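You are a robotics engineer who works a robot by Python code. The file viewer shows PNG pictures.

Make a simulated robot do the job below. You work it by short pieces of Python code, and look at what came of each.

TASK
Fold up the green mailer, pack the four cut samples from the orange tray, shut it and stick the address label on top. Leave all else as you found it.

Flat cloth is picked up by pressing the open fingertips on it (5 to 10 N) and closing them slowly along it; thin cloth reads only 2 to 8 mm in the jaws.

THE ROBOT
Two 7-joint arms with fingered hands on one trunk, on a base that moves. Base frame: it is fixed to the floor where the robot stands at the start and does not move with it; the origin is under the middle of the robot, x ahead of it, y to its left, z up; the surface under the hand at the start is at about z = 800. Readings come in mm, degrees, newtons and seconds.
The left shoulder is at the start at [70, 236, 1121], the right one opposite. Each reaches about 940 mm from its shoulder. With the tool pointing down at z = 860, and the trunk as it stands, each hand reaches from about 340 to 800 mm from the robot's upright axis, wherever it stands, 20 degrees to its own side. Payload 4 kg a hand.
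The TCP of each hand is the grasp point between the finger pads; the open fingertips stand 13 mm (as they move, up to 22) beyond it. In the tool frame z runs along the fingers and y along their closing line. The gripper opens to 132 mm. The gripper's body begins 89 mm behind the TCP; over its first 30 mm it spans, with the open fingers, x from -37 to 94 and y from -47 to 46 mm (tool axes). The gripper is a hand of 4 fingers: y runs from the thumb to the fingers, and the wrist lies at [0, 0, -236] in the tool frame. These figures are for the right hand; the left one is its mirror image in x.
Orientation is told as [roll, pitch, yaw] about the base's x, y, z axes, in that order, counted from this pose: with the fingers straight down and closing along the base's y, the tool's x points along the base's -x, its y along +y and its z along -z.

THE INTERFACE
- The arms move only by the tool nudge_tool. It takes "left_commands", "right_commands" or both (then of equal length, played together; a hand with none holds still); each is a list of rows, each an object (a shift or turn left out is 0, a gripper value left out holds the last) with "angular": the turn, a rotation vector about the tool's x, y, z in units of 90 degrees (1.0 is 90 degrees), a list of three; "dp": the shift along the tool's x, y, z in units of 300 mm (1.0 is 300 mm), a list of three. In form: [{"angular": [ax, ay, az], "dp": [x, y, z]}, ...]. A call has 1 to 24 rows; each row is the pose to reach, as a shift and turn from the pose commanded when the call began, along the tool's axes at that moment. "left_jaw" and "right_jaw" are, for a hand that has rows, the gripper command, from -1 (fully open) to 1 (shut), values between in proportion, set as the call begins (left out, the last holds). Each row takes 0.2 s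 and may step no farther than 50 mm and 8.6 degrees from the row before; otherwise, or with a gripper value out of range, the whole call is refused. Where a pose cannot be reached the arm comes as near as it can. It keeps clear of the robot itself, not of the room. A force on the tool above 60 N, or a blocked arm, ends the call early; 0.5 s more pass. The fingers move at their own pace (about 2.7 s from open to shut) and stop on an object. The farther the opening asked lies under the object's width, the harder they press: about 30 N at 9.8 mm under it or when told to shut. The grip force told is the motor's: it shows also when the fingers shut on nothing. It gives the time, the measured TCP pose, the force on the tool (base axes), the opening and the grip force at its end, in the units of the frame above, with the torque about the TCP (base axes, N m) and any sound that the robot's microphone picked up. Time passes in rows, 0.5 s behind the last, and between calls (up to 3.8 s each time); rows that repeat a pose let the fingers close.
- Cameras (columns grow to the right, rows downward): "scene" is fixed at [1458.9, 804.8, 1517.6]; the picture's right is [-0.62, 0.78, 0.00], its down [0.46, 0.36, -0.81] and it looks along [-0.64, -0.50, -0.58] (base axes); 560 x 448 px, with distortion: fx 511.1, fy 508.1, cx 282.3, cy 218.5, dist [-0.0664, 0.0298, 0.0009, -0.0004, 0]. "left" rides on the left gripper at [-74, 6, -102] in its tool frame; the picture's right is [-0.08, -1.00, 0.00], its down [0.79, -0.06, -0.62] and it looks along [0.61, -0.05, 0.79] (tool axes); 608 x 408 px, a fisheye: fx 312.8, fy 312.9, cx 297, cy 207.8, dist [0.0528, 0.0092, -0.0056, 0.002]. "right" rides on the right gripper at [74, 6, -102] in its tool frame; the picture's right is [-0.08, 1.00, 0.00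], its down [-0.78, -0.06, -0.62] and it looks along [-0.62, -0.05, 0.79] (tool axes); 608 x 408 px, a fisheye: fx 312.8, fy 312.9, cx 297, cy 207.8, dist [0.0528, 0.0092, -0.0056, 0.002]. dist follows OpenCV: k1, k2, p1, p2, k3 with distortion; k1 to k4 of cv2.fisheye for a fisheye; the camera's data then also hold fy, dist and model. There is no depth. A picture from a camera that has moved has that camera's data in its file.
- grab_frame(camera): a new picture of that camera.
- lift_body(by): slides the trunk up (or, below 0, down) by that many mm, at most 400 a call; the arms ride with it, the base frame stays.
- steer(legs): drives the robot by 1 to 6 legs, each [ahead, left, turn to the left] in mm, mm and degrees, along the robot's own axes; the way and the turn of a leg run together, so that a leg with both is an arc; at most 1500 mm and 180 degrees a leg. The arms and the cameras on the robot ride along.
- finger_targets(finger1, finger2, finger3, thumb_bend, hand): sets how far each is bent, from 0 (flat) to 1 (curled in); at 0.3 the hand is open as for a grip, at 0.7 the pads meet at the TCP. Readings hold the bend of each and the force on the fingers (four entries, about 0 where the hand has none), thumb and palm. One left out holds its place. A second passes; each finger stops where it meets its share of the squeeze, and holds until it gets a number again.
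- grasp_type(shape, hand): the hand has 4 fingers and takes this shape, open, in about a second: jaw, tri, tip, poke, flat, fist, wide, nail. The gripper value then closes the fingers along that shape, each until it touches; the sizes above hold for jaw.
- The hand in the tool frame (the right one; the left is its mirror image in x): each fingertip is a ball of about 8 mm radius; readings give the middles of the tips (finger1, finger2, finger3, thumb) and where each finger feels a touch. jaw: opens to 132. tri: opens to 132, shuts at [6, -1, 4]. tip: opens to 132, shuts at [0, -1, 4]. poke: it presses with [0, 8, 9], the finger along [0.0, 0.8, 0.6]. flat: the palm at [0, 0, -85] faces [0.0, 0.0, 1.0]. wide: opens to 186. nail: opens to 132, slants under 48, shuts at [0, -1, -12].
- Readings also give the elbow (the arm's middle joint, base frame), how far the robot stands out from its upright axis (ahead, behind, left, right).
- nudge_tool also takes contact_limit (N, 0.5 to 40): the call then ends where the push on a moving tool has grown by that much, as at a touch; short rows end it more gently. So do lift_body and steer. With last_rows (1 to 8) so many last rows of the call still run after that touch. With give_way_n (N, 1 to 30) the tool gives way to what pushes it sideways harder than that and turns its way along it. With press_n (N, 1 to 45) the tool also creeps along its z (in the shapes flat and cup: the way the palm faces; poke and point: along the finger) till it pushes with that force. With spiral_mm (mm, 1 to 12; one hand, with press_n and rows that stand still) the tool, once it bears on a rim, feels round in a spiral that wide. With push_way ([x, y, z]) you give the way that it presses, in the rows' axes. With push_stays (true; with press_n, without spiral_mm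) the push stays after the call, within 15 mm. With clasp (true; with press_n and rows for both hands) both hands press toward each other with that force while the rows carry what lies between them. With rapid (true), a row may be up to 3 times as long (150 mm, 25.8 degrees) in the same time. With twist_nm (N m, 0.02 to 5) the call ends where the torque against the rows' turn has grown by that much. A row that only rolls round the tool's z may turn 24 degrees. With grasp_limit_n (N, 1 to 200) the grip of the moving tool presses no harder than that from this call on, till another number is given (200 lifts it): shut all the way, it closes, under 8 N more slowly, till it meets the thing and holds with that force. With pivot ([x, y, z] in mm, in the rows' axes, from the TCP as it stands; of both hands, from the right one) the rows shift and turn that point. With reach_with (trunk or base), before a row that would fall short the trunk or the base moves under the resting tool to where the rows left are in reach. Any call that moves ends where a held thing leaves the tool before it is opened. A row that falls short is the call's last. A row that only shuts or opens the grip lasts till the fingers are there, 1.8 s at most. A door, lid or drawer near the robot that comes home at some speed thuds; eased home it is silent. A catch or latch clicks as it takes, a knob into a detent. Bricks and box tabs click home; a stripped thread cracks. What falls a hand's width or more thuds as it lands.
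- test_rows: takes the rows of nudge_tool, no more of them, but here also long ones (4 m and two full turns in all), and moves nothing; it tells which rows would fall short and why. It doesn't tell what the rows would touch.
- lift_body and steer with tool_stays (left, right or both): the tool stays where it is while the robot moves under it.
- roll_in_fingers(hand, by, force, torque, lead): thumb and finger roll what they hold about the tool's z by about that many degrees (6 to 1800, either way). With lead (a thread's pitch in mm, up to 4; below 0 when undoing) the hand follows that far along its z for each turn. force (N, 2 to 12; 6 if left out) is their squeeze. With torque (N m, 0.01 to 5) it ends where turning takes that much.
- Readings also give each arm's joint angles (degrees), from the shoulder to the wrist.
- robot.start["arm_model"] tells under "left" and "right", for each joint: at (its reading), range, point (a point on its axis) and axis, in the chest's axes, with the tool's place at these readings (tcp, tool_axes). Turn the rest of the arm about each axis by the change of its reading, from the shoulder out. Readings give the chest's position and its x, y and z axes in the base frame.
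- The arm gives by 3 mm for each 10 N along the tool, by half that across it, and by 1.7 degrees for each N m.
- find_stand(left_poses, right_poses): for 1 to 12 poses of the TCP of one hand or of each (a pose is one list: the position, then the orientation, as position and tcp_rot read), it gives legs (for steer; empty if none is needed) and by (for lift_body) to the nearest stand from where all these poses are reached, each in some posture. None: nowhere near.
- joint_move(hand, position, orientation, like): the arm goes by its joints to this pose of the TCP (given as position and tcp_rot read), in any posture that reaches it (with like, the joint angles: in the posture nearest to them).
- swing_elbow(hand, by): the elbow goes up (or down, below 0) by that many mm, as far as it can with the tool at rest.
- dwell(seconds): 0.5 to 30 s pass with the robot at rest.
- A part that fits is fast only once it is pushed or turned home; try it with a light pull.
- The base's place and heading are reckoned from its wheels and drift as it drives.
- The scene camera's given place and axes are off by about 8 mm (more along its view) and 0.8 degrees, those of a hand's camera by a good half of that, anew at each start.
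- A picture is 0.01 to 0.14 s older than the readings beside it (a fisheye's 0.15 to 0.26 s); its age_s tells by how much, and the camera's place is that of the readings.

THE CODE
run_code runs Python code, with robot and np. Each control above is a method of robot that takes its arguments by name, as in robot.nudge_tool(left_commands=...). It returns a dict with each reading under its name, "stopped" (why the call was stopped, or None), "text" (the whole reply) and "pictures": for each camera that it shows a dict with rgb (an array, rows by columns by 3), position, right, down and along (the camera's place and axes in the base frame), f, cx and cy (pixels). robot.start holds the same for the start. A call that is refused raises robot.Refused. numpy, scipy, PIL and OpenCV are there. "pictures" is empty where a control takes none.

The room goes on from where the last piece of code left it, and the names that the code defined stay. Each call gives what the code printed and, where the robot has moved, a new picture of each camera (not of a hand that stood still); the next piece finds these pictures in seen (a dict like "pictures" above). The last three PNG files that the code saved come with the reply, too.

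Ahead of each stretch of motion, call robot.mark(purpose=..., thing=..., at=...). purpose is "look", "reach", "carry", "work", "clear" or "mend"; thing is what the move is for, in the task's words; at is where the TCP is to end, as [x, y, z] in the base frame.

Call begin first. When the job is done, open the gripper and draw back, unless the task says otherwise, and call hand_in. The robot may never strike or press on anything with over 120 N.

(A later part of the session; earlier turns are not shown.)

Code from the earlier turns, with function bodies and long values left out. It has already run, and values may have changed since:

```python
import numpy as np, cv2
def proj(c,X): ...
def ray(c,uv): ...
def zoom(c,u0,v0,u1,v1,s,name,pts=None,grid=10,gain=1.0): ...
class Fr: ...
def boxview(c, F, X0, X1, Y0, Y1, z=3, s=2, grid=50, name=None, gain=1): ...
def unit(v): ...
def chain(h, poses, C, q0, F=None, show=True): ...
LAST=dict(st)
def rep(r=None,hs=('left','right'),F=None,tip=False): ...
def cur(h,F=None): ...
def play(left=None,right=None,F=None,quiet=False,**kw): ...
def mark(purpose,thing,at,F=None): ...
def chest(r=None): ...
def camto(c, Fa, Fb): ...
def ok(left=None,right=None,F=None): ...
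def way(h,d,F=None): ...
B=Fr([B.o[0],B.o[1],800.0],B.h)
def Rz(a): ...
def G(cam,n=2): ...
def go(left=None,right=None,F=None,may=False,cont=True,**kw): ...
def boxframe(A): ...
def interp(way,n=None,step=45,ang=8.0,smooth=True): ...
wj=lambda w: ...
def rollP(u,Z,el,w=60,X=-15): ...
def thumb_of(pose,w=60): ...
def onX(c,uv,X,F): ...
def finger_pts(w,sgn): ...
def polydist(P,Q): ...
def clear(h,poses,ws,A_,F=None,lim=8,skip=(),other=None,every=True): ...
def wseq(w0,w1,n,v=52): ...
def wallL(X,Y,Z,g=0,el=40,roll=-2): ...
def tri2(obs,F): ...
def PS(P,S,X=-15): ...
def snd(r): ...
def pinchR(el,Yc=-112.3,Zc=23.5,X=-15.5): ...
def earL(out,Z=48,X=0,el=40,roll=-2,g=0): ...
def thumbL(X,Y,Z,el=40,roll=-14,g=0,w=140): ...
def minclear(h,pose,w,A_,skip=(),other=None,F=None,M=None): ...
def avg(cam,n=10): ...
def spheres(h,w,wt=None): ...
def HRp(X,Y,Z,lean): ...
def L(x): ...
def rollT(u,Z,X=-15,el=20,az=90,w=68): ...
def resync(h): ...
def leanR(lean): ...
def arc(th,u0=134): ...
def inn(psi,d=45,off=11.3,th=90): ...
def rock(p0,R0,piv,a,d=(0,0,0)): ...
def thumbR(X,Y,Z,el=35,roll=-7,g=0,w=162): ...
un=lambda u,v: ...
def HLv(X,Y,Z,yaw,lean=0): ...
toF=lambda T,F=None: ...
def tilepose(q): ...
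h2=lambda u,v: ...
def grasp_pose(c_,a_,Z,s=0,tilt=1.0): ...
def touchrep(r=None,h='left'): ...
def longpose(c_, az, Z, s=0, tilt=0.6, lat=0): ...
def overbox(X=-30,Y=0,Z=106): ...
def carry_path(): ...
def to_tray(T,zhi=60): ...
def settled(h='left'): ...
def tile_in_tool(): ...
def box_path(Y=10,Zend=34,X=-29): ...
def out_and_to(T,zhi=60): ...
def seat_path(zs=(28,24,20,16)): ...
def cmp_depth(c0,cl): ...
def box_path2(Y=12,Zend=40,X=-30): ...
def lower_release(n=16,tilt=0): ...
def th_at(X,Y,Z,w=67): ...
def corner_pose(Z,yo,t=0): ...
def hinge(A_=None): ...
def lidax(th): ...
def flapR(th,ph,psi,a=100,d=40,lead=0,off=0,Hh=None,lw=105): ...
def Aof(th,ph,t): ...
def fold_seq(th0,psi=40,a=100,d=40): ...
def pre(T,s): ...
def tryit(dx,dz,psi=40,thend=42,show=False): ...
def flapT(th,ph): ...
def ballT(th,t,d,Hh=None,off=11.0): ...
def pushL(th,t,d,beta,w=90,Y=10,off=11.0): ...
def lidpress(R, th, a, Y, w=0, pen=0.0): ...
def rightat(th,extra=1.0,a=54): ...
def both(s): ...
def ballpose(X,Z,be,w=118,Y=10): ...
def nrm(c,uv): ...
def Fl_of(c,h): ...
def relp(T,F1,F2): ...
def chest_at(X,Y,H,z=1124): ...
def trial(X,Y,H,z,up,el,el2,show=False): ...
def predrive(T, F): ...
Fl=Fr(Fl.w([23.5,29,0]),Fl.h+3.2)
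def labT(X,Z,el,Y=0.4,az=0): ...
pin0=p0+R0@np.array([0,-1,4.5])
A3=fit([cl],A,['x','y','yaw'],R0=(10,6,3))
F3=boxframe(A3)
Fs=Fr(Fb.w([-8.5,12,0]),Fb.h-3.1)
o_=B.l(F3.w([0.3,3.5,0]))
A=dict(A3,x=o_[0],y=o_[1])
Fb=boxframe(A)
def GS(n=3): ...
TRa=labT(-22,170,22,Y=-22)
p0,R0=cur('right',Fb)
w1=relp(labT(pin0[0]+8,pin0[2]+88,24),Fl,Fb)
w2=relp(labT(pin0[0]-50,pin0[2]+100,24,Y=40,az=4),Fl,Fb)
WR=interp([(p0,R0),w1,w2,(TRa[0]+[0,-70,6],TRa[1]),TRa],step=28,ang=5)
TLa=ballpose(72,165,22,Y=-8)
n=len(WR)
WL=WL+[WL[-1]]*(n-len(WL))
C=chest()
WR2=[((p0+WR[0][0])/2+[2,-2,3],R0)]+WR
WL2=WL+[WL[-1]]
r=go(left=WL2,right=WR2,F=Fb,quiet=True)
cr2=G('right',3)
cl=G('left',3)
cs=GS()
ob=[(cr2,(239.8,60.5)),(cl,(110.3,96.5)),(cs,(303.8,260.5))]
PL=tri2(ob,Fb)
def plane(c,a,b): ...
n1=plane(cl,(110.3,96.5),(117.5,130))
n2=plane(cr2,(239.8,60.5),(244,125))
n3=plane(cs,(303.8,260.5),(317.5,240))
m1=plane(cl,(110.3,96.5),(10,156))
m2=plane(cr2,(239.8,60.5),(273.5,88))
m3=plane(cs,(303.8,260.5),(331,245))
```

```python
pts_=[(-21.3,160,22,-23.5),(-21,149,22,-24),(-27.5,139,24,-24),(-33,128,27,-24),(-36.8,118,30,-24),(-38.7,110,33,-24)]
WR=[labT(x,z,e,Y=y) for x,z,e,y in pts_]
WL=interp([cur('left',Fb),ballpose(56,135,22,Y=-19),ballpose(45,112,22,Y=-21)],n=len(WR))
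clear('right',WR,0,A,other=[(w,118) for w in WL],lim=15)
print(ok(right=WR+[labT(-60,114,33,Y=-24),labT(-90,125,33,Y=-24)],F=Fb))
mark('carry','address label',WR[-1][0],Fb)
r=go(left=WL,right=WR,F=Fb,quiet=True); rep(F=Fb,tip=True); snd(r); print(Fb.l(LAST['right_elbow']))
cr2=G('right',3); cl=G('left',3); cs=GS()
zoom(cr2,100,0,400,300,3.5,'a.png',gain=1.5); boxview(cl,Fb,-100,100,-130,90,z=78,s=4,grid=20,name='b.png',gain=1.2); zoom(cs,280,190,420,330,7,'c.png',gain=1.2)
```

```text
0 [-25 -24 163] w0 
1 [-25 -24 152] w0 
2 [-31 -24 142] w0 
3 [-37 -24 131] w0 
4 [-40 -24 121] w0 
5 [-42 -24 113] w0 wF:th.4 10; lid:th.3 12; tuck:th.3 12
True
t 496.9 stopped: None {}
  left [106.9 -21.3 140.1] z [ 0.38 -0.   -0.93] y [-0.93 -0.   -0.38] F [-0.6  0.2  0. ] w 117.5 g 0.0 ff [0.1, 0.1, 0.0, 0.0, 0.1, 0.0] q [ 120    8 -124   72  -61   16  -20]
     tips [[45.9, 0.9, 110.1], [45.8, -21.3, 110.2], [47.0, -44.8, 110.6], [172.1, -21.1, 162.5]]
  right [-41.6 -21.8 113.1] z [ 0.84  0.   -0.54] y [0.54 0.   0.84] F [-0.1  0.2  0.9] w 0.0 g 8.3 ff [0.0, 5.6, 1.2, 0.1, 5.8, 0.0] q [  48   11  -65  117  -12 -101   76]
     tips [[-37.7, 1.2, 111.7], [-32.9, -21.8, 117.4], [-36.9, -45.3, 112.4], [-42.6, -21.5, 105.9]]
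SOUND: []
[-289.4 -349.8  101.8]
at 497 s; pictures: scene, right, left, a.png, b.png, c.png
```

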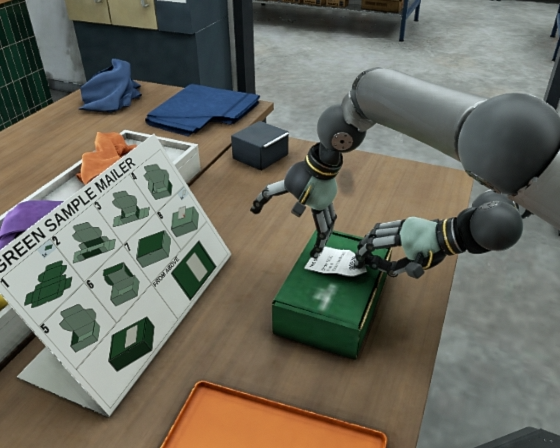

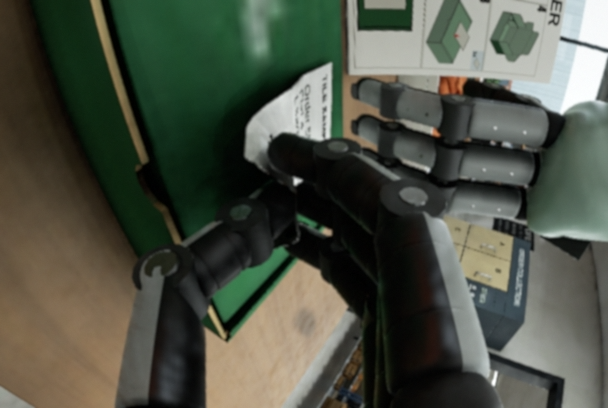

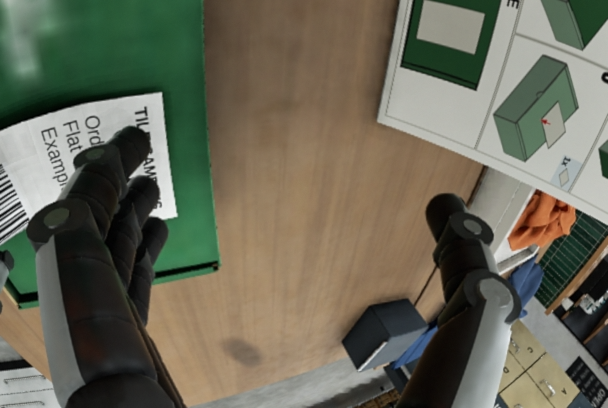

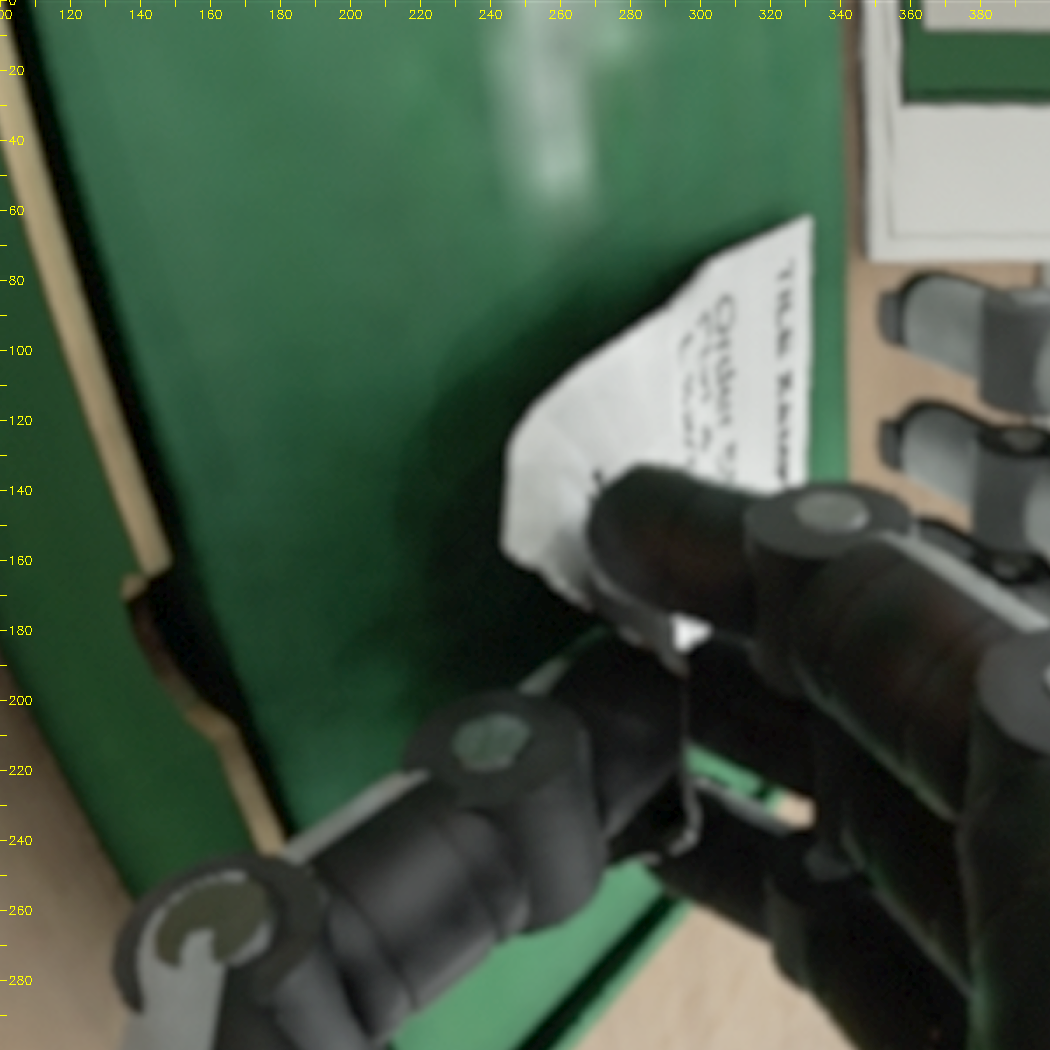

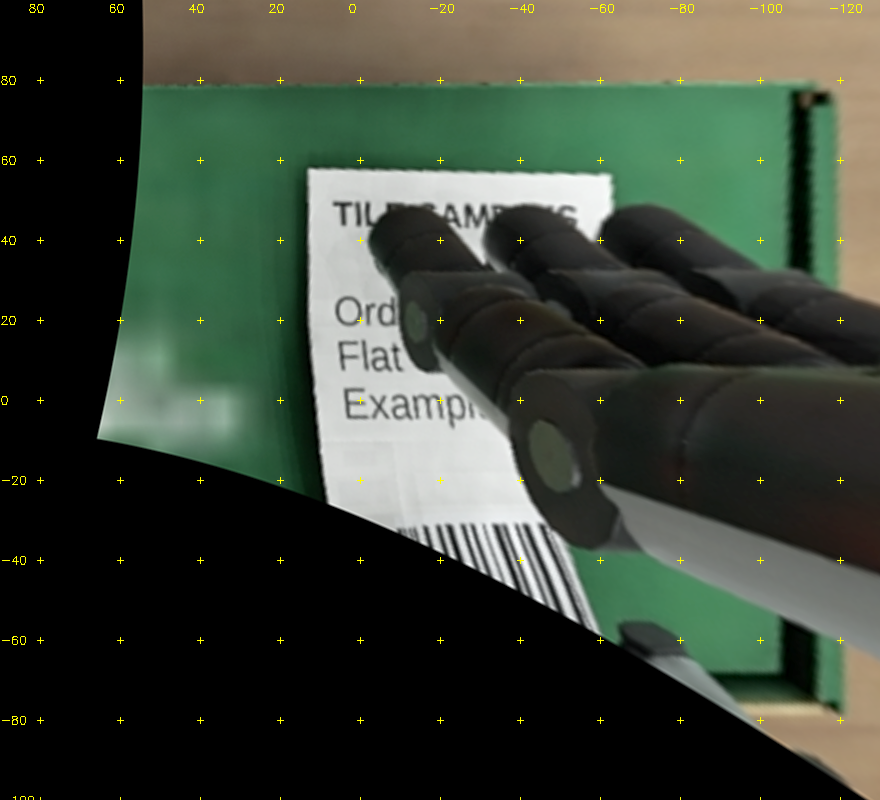

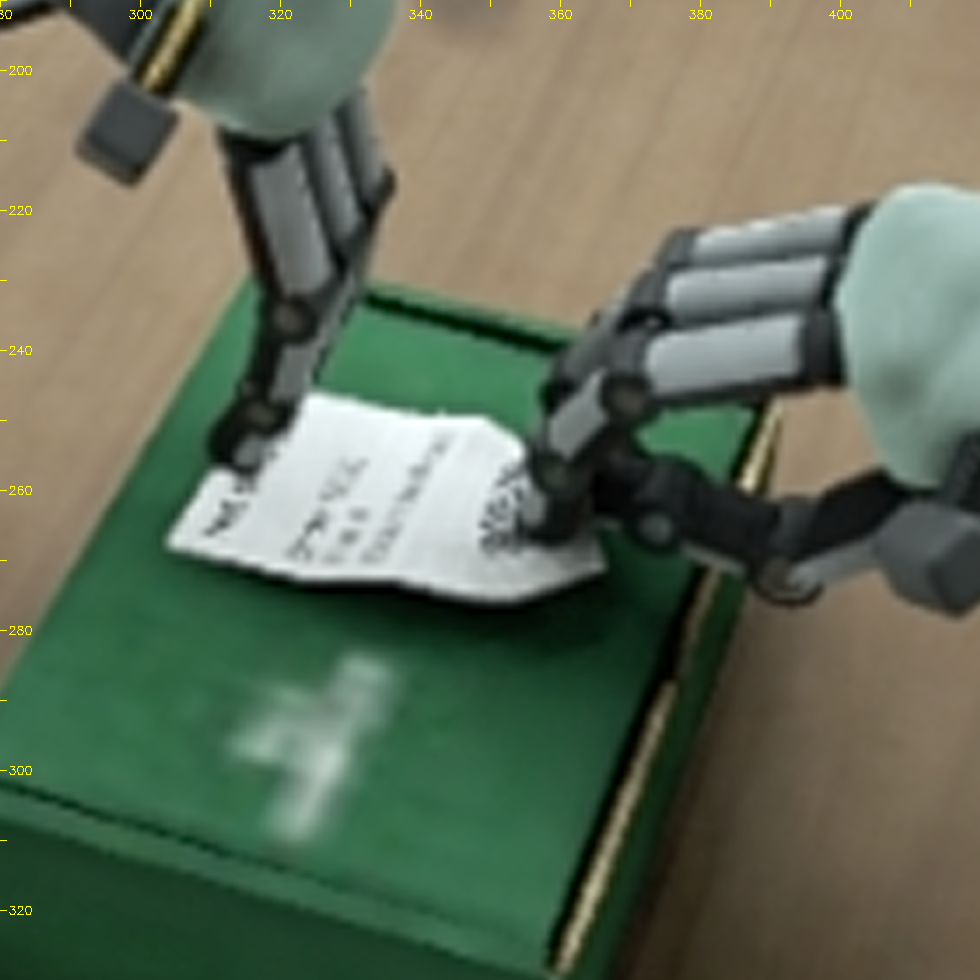

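```python
print(tri2([(cl,(162,92.5)),(cr2,(332,61.5)),(cs,(303.5,268))],Fb))
WL=[ballpose(45,z,22,Y=-21.5) for z in (102,94,90,87,85,83,81)]
mark('work','address label',WL[-2][0],Fb)
r=go(left=WL,F=Fb,contact_limit=7,quiet=True); rep(F=Fb,tip=True); snd(r)
cr2=G('right',3); cl=G('left',3); cs=GS()
zoom(cr2,200,0,400,280,3.5,'a.png',gain=1.5); boxview(cl,Fb,-100,100,-130,90,z=79,s=4,grid=20,name='b.png',gain=1.2); zoom(cs,280,190,420,330,7,'c.png',gain=1.2)
```

```text
[57.7 13.3 80.2]
t 499.1 stopped: stopped in row 7 (left hand): the force on the tool changed by as much as was asked; the commanded pose now lies on the row's line, as far along as the tool got {}
  left [106.1 -22.3 115.5] z [ 0.37 -0.   -0.93] y [-0.93 -0.01 -0.37] F [-0.6 -0.7  0.8] w 117.9 g 0.0 ff [0.0, 0.0, 0.8, 0.1, 0.1, 0.0] q [ 117    8 -124   73  -60   14  -20]
     tips [[44.9, -0.3, 85.7], [44.8, -22.5, 85.9], [46.0, -46.0, 86.4], [171.4, -22.0, 137.5]]
  right [-41.6 -21.9 112.9] z [ 0.84  0.   -0.54] y [0.54 0.   0.84] F [ 0.2 -0.6  0.8] w 0.0 g 8.8 ff [0.1, 5.3, 1.3, 0.0, 5.9, 0.0] q [  48   11  -65  117  -12 -101   76]
     tips [[-37.8, 1.2, 111.5], [-33.0, -21.9, 117.2], [-36.9, -45.3, 112.2], [-42.6, -21.6, 105.7]]
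SOUND: []
at 499 s; pictures: scene, left, a.png, b.png, c.png
```

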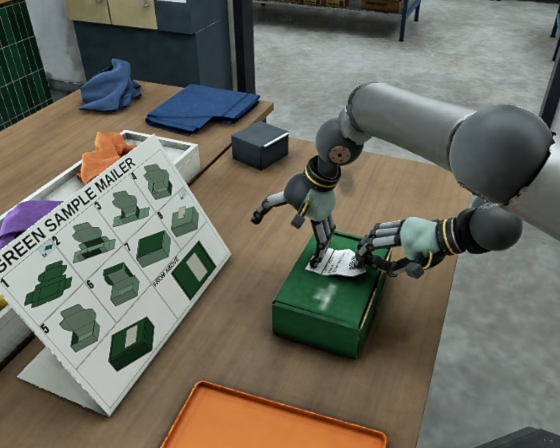

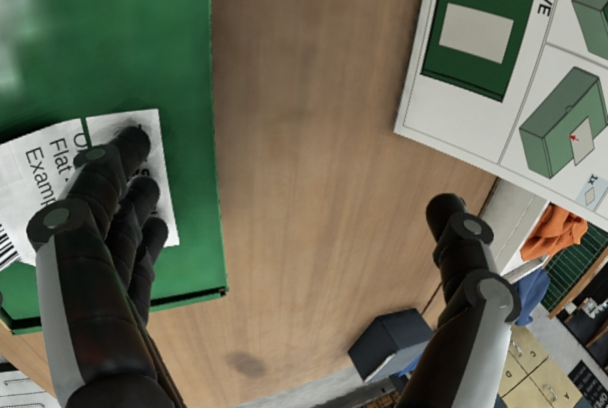

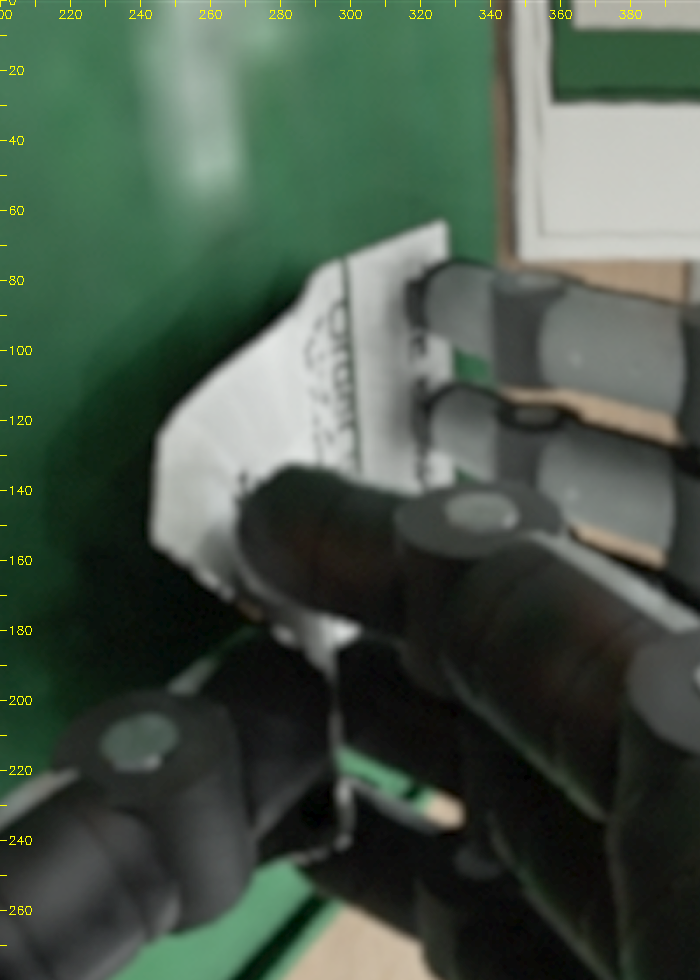

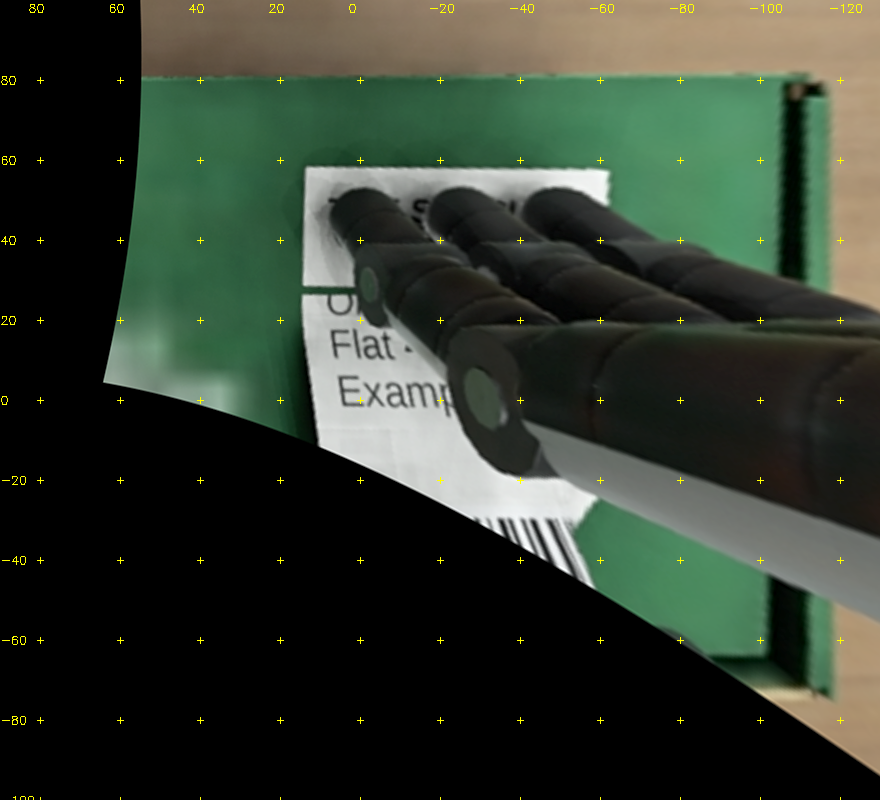

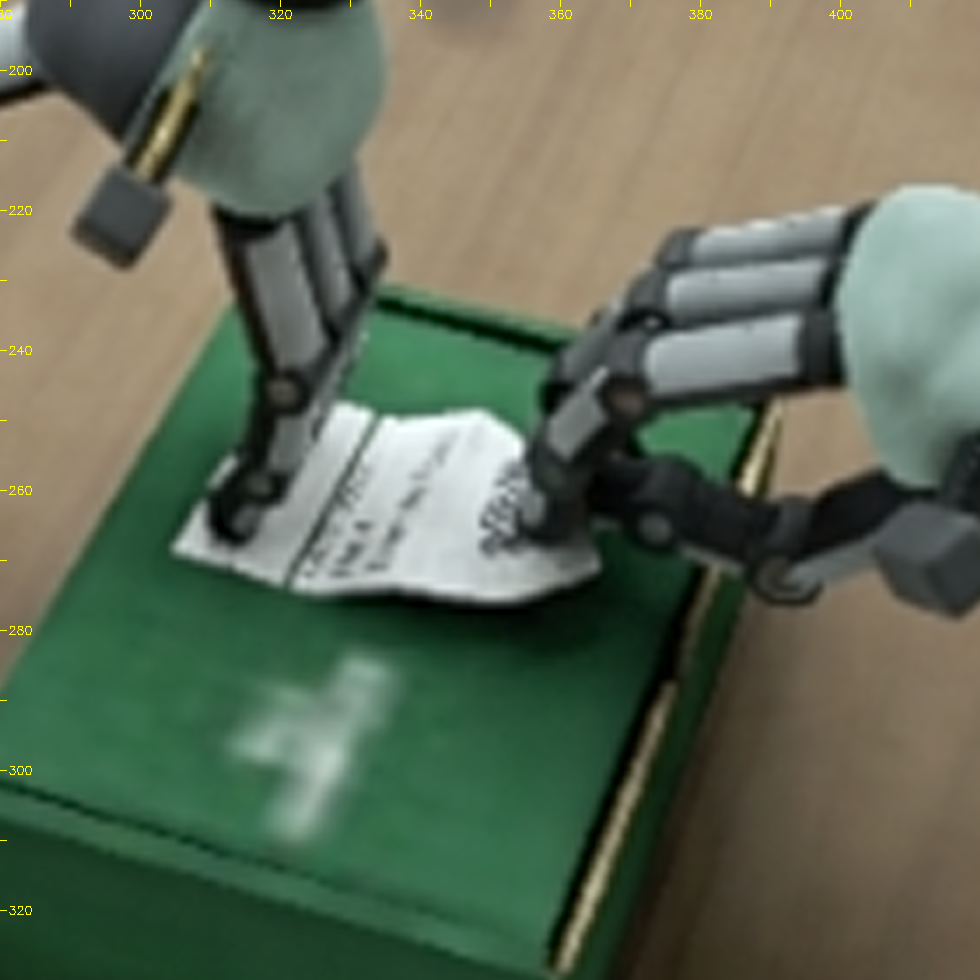

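```python
mark('work','address label',cur('left',Fb)[0],Fb)
r=play(left=[cur('left',Fb)]*3,F=Fb,press_n=5,push_way=way('left',(0,0,-1),Fb),push_stays=True,quiet=True); rep(F=Fb,hs=('left',))
WR=[labT(-38.7,110.5,33,Y=-24),labT(-45,112,33,Y=-24),labT(-58,116,33,Y=-25),labT(-78,124,33,Y=-32),labT(-98,136,33,Y=-52)]
mark('clear','address label',WR[-1][0],Fb)
r=go(right=WR,F=Fb,right_jaw=wj(14),quiet=True); rep(F=Fb,tip=True); snd(r)
cr2=G('right',3); cl=G('left',3); cs=GS()
zoom(cr2,100,0,400,280,3.5,'a.png',gain=1.5); boxview(cl,Fb,-100,100,-130,90,z=79,s=4,grid=20,name='b.png',gain=1.2); zoom(cs,280,190,420,330,7,'c.png',gain=1.2)
```

```text
t 499.9 stopped: None {}
  left [105.8 -22.1 115.3] z [ 0.37 -0.   -0.93] y [-0.93 -0.01 -0.37] F [ 1.4 -0.7  4.8] w 117.6 g 0.1 ff [1.6, 0.9, 2.7, 0.0, 0.0, 0.0] q [ 117    8 -124   73  -60   14  -20]
t 502.4 stopped: None {}
  left [104.9 -21.7 114.8] z [ 0.37  0.   -0.93] y [-0.93  0.   -0.37] F [-0.8 -0.2  4.8] w 117.6 g 0.1 ff [1.0, 3.1, 1.8, 0.1, 0.1, 0.0] q [ 117    8 -124   73  -60   14  -20]
     tips [[43.9, 1.0, 85.2], [45.8, -21.4, 85.8], [44.7, -44.7, 85.5], [170.2, -22.0, 136.8]]
  right [-104.1  -50.8  138.7] z [ 0.84  0.   -0.54] y [ 0.54 -0.    0.84] F [ 0.4 -0.5 -0.6] w 13.5 g 0.0 ff [0.0, 0.0, 0.0, 0.0, 0.1, 0.1] q [  45   13  -64  130  -11 -111   73]
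     tips [[-91.7, -26.8, 148.8], [-90.6, -51.3, 147.8], [-92.1, -74.0, 147.7], [-109.6, -50.5, 123.1]]
SOUND: []
at 502 s; pictures: scene, right, a.png, b.png, c.png
```

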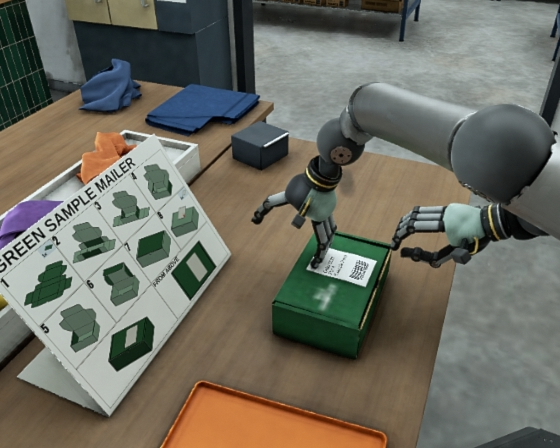

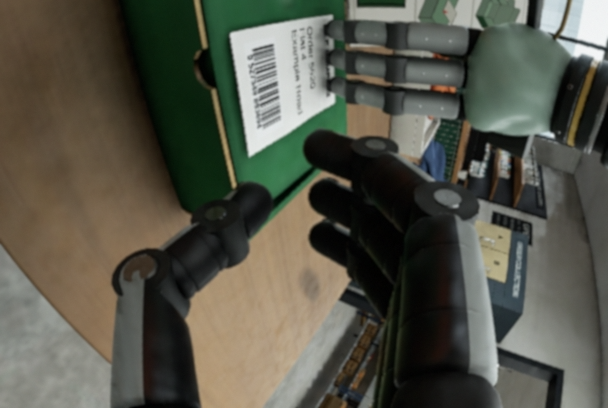

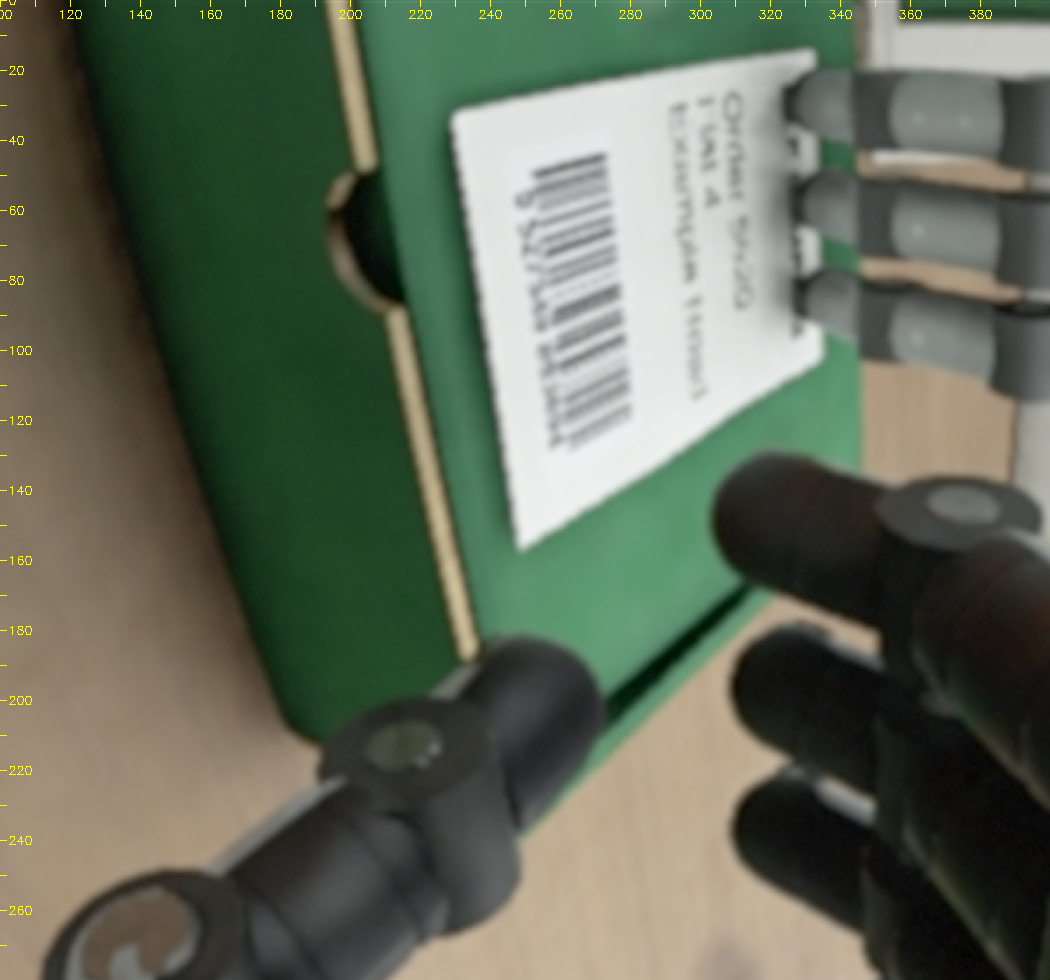

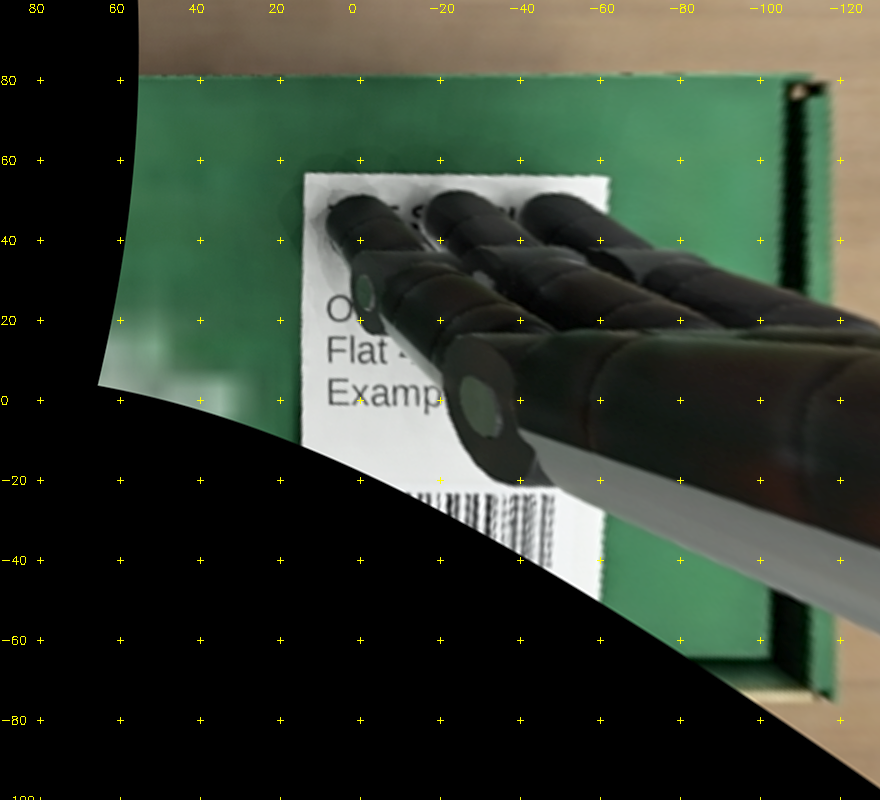

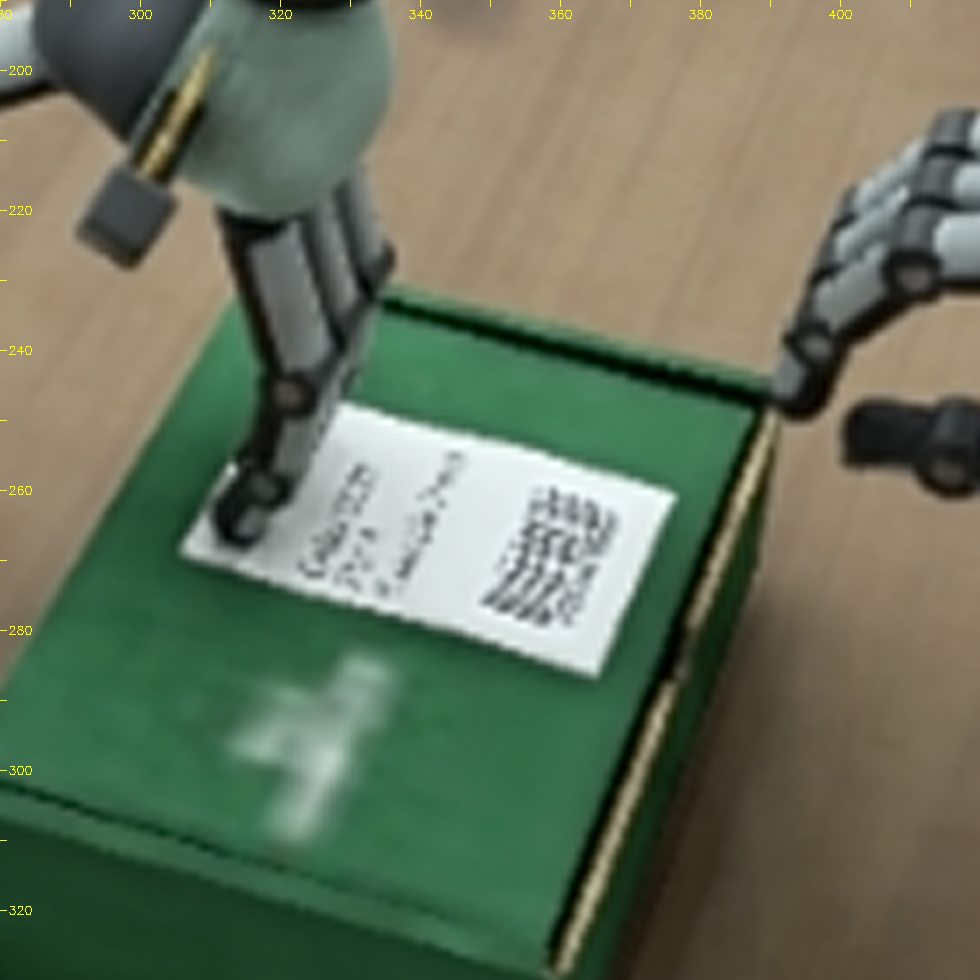

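```python
def pressL(N=10):
    r=play(left=[cur('left',Fb)]*4,F=Fb,press_n=N,push_way=way('left',(0,0,-1),Fb),quiet=True); rep(F=Fb,hs=('left',),tip=True); snd(r); return r
def zc(X): return 86+(X-45)*0.025
TRr=labT(-85,190,33,Y=-215)
WR=interp([cur('right',Fb),labT(-100,160,33,Y=-120),TRr],step=36)
WL=interp([ballpose(45,86,22,Y=-22),ballpose(42,93,22,Y=-22.5),ballpose(17,93,22,Y=-23.5),ballpose(14,zc(14)+0.5,22,Y=-23.5)],n=len(WR))
print(len(WR),minclear('left',ballpose(-46,84,22,Y=-23),118,A,other=(TRr,100)))
print(ok(left=WL,right=WR,F=Fb))
mark('work','address label',cur('left',Fb)[0],Fb)
pressL(10)
mark('work','address label',WL[-1][0],Fb)
r=go(left=WL,right=WR,F=Fb,right_jaw=wj(100),quiet=True); rep(F=Fb)
pressL(10)
cs=GS(); zoom(cs,280,190,420,330,7,'c.png',gain=1.2)
```

```text
5 {'base': np.float64(73.5), 'wF': np.float64(21.434285186504628), 'eFL': np.float64(105.67207213163712), 'eFR': np.float64(60.11757105138773), 'wB': np.float64(49.14662291331366), 'eBL': np.float64(120.12634113038084), 'eBR': np.float64(80.4805176353108), 'lid': np.float64(-0.5376423549719238), 'tuck': np.float64(17.632136273989964), 'dL': np.float64(97.87468907781474), 'dR': np.float64(52.15487697301322), 'sL': np.float64(106.77553482998911), 'iL': np.float64(101.48869311781277), 'sR': np.float64(60.9556598152342), 'iR': np.float64(55.692714316862194), 'hands': np.float64(103.84309764304857)}
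True
t 503.9 stopped: None {}
  left [105.  -21.7 114.3] z [ 0.37 -0.   -0.93] y [-0.93  0.   -0.37] F [ 1.1 -0.5  8.9] w 117.2 g 0.0 ff [1.3, 3.7, 4.5, 0.1, 0.0, 0.0] q [ 117    8 -124   72  -60   15  -20]
     tips [[46.1, 1.5, 86.2], [45.7, -21.5, 85.6], [44.7, -44.7, 85.4], [170.4, -21.9, 136.0]]
SOUND: []
t 506.0 stopped: None {}
  left [ 75.  -23.2 115.5] z [ 0.37  0.   -0.93] y [-0.93 -0.01 -0.37] F [-0.5 -0.2  0.7] w 118.4 g 0.1 ff [1.0, 0.0, 0.1, 0.0, 0.0, 0.1] q [ 119   10 -122   81  -62   11  -15]
  right [ -86.3 -211.3  193.2] z [ 0.84 -0.   -0.54] y [ 0.54 -0.    0.84] F [0.3 0.2 0.4] w 99.1 g 0.1 ff [0.0, 0.0, 0.1, 0.0, 0.0, 0.0] q [  28   21  -32  144    7 -107   30]
t 507.2 stopped: None {}
  left [ 72.9 -23.4 113.2] z [ 0.35 -0.   -0.94] y [-0.94 -0.01 -0.35] F [-0.1  1.9 10.7] w 117.5 g 0.0 ff [4.1, 3.4, 2.6, 0.0, 0.0, 0.0] q [ 118   10 -122   80  -62   12  -16]
     tips [[11.2, -1.0, 85.2], [13.3, -23.8, 85.3], [12.3, -47.1, 85.3], [138.6, -23.1, 133.8]]
SOUND: []
at 507 s; pictures: scene, right, left, c.png
```

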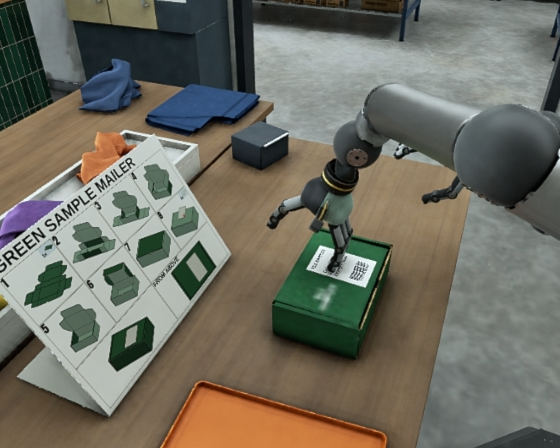

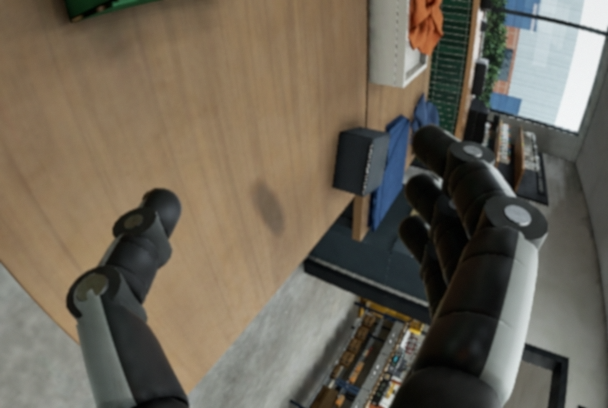

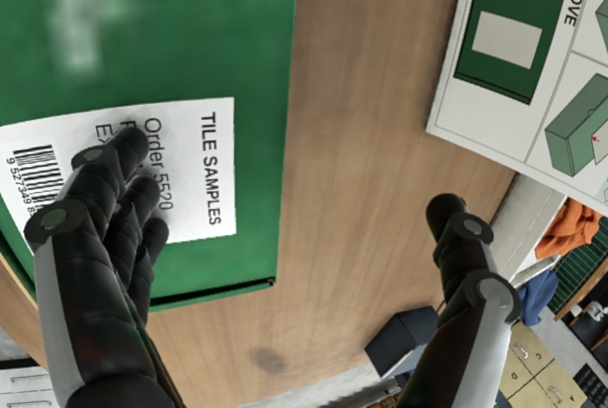

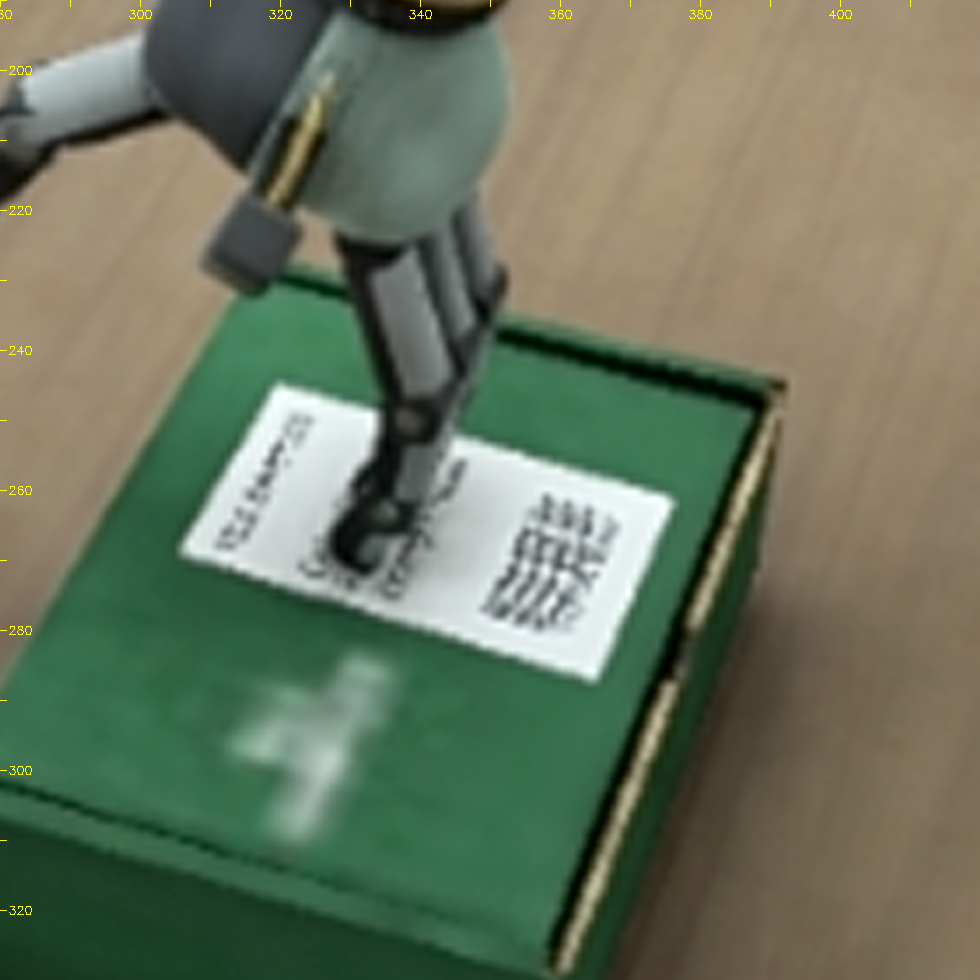

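```python
for X0,X1 in ((13,-15),(-16,-45)):
    WL=[ballpose(X0-2,zc(X0)+7,22,Y=-23.5),ballpose(X1+2,zc(X1)+8,22,Y=-23.5),ballpose(X1,zc(X1)+1,22,Y=-23.5)]
    mark('work','address label',WL[-1][0],Fb)
    r=go(left=WL,F=Fb,quiet=True); rep(F=Fb,hs=('left',))
    pressL(10)
print(Fb.l(LAST['right_elbow']))
cs=GS(); zoom(cs,280,190,420,330,7,'c.png',gain=1.2)
```

```text
t 508.3 stopped: None {}
  left [ 46.4 -24.1 115. ] z [ 0.37  0.01 -0.93] y [-0.93  0.01 -0.37] F [-0.1 -0.5  0.7] w 118.4 g 0.1 ff [0.0, 0.0, 0.4, 0.1, 0.0, 0.0] q [ 120   12 -120   88  -63    8  -12]
t 509.6 stopped: None {}
  left [ 46.6 -23.6 113. ] z [ 0.36  0.01 -0.93] y [-0.93  0.01 -0.36] F [0.6 2.2 8.3] w 117.4 g 0.1 ff [0.9, 4.5, 4.4, 0.1, 0.0, 0.0] q [ 120   12 -120   88  -63    9  -12]
     tips [[-14.1, -0.5, 83.9], [-12.9, -23.1, 84.1], [-13.2, -46.5, 84.1], [112.1, -24.0, 134.5]]
SOUND: []
t 510.7 stopped: None {}
  left [ 13.7 -23.9 114.1] z [ 0.37 -0.   -0.93] y [-0.93  0.   -0.37] F [1.6 0.1 0.4] w 118.2 g 0.1 ff [0.3, 0.0, 0.1, 0.0, 0.0, 0.1] q [ 121   15 -118   96  -64    6   -7]
t 511.8 stopped: None {}
  left [ 13.1 -23.8 111.5] z [ 0.36 -0.   -0.93] y [-0.93  0.   -0.36] F [ 1.4 -0.8 11.8] w 117.6 g 0.0 ff [3.5, 6.2, 0.8, 0.0, 0.1, 0.1] q [ 120   15 -118   96  -64    7   -8]
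     tips [[-46.2, -1.0, 83.2], [-46.1, -23.7, 83.5], [-47.2, -47.2, 83.2], [78.7, -24.1, 132.4]]
SOUND: []
[-382.1 -418.7   42.8]
at 512 s; pictures: scene, left, c.png
```

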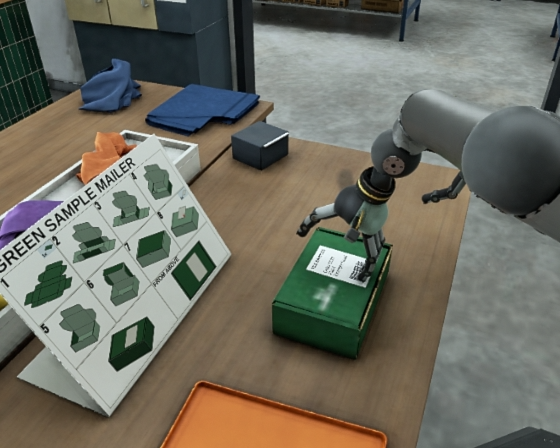

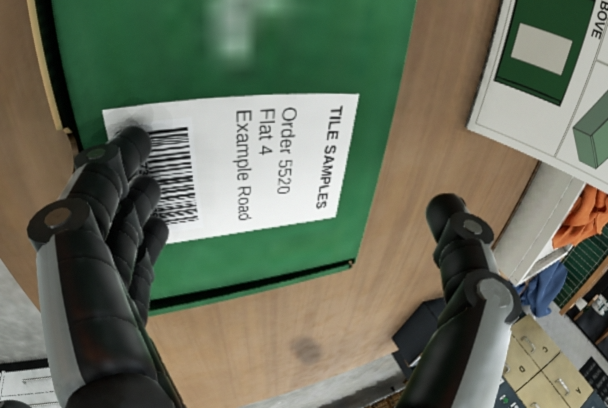

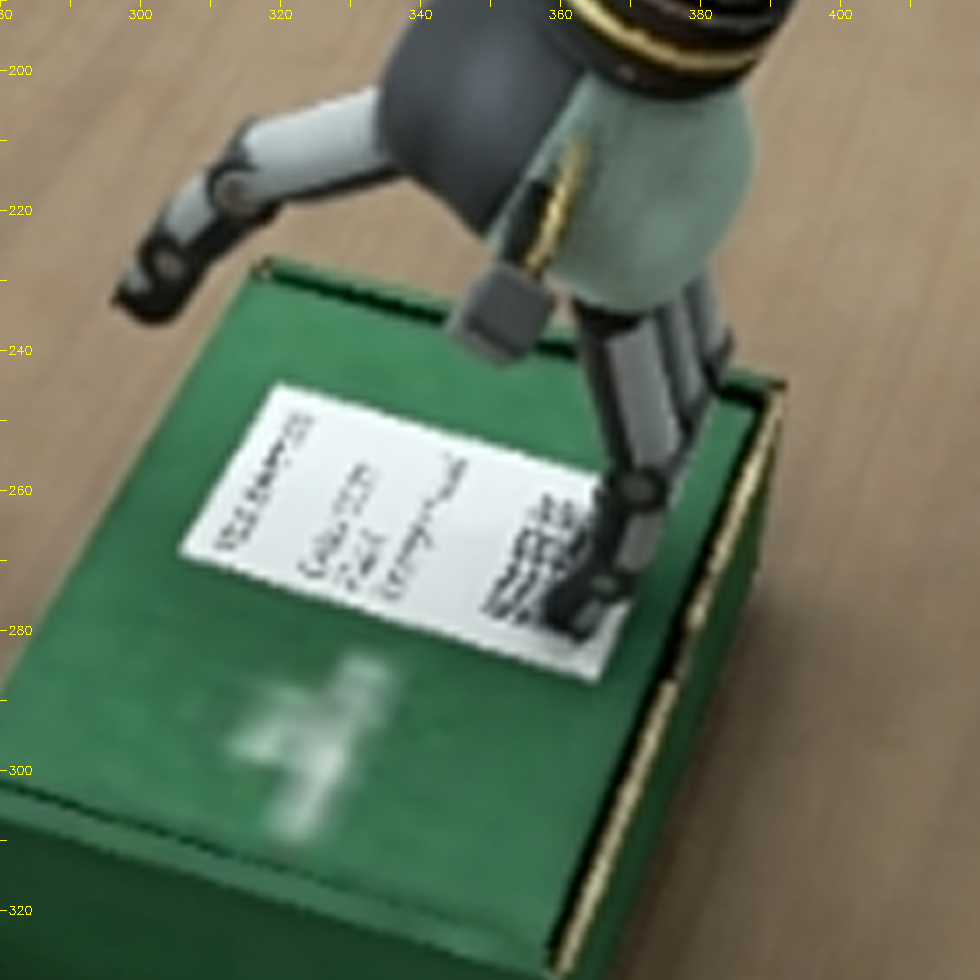

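```python
cs0=GS(5)
pL,RLf=cur('left',Fb); print(pL)
WL=[(pL+[0,0,2.2],RLf),(pL+[0,0,2.2],RLf)]+[(pL+[d,0,2.2+0.025*d],RLf) for d in (3,6,9,12,15)]
mark('work','address label',WL[-1][0],Fb)
r=play(left=WL,F=Fb,press_n=2.5,push_way=way('left',(0,0,-1),Fb),quiet=True); rep(F=Fb,hs=('left',),tip=True); snd(r)
cs=GS(5); zoom(cs,280,190,420,330,7,'c.png',gain=1.2)
a=cs0['rgb'].astype(float); b=cs['rgb'].astype(float); zoom(np.clip(128+2*(b-a),0,255).astype(np.uint8),260,200,410,370,5,'a.png')
```

```text
[ 13.4 -23.7 108.3]
t 513.7 stopped: None {}
  left [ 27.9 -24.  113. ] z [ 0.36 -0.   -0.93] y [-0.93  0.   -0.36] F [-1.2 -0.1  2.2] w 118.5 g 0.0 ff [0.0, 1.0, 1.3, 0.0, 0.0, 0.0] q [ 120   14 -119   92  -64    7  -10]
     tips [[-30.9, -0.2, 83.7], [-33.0, -24.1, 83.7], [-32.6, -47.2, 83.4], [93.4, -24.4, 134.6]]
SOUND: []
at 514 s; pictures: scene, left, c.png, a.png
```

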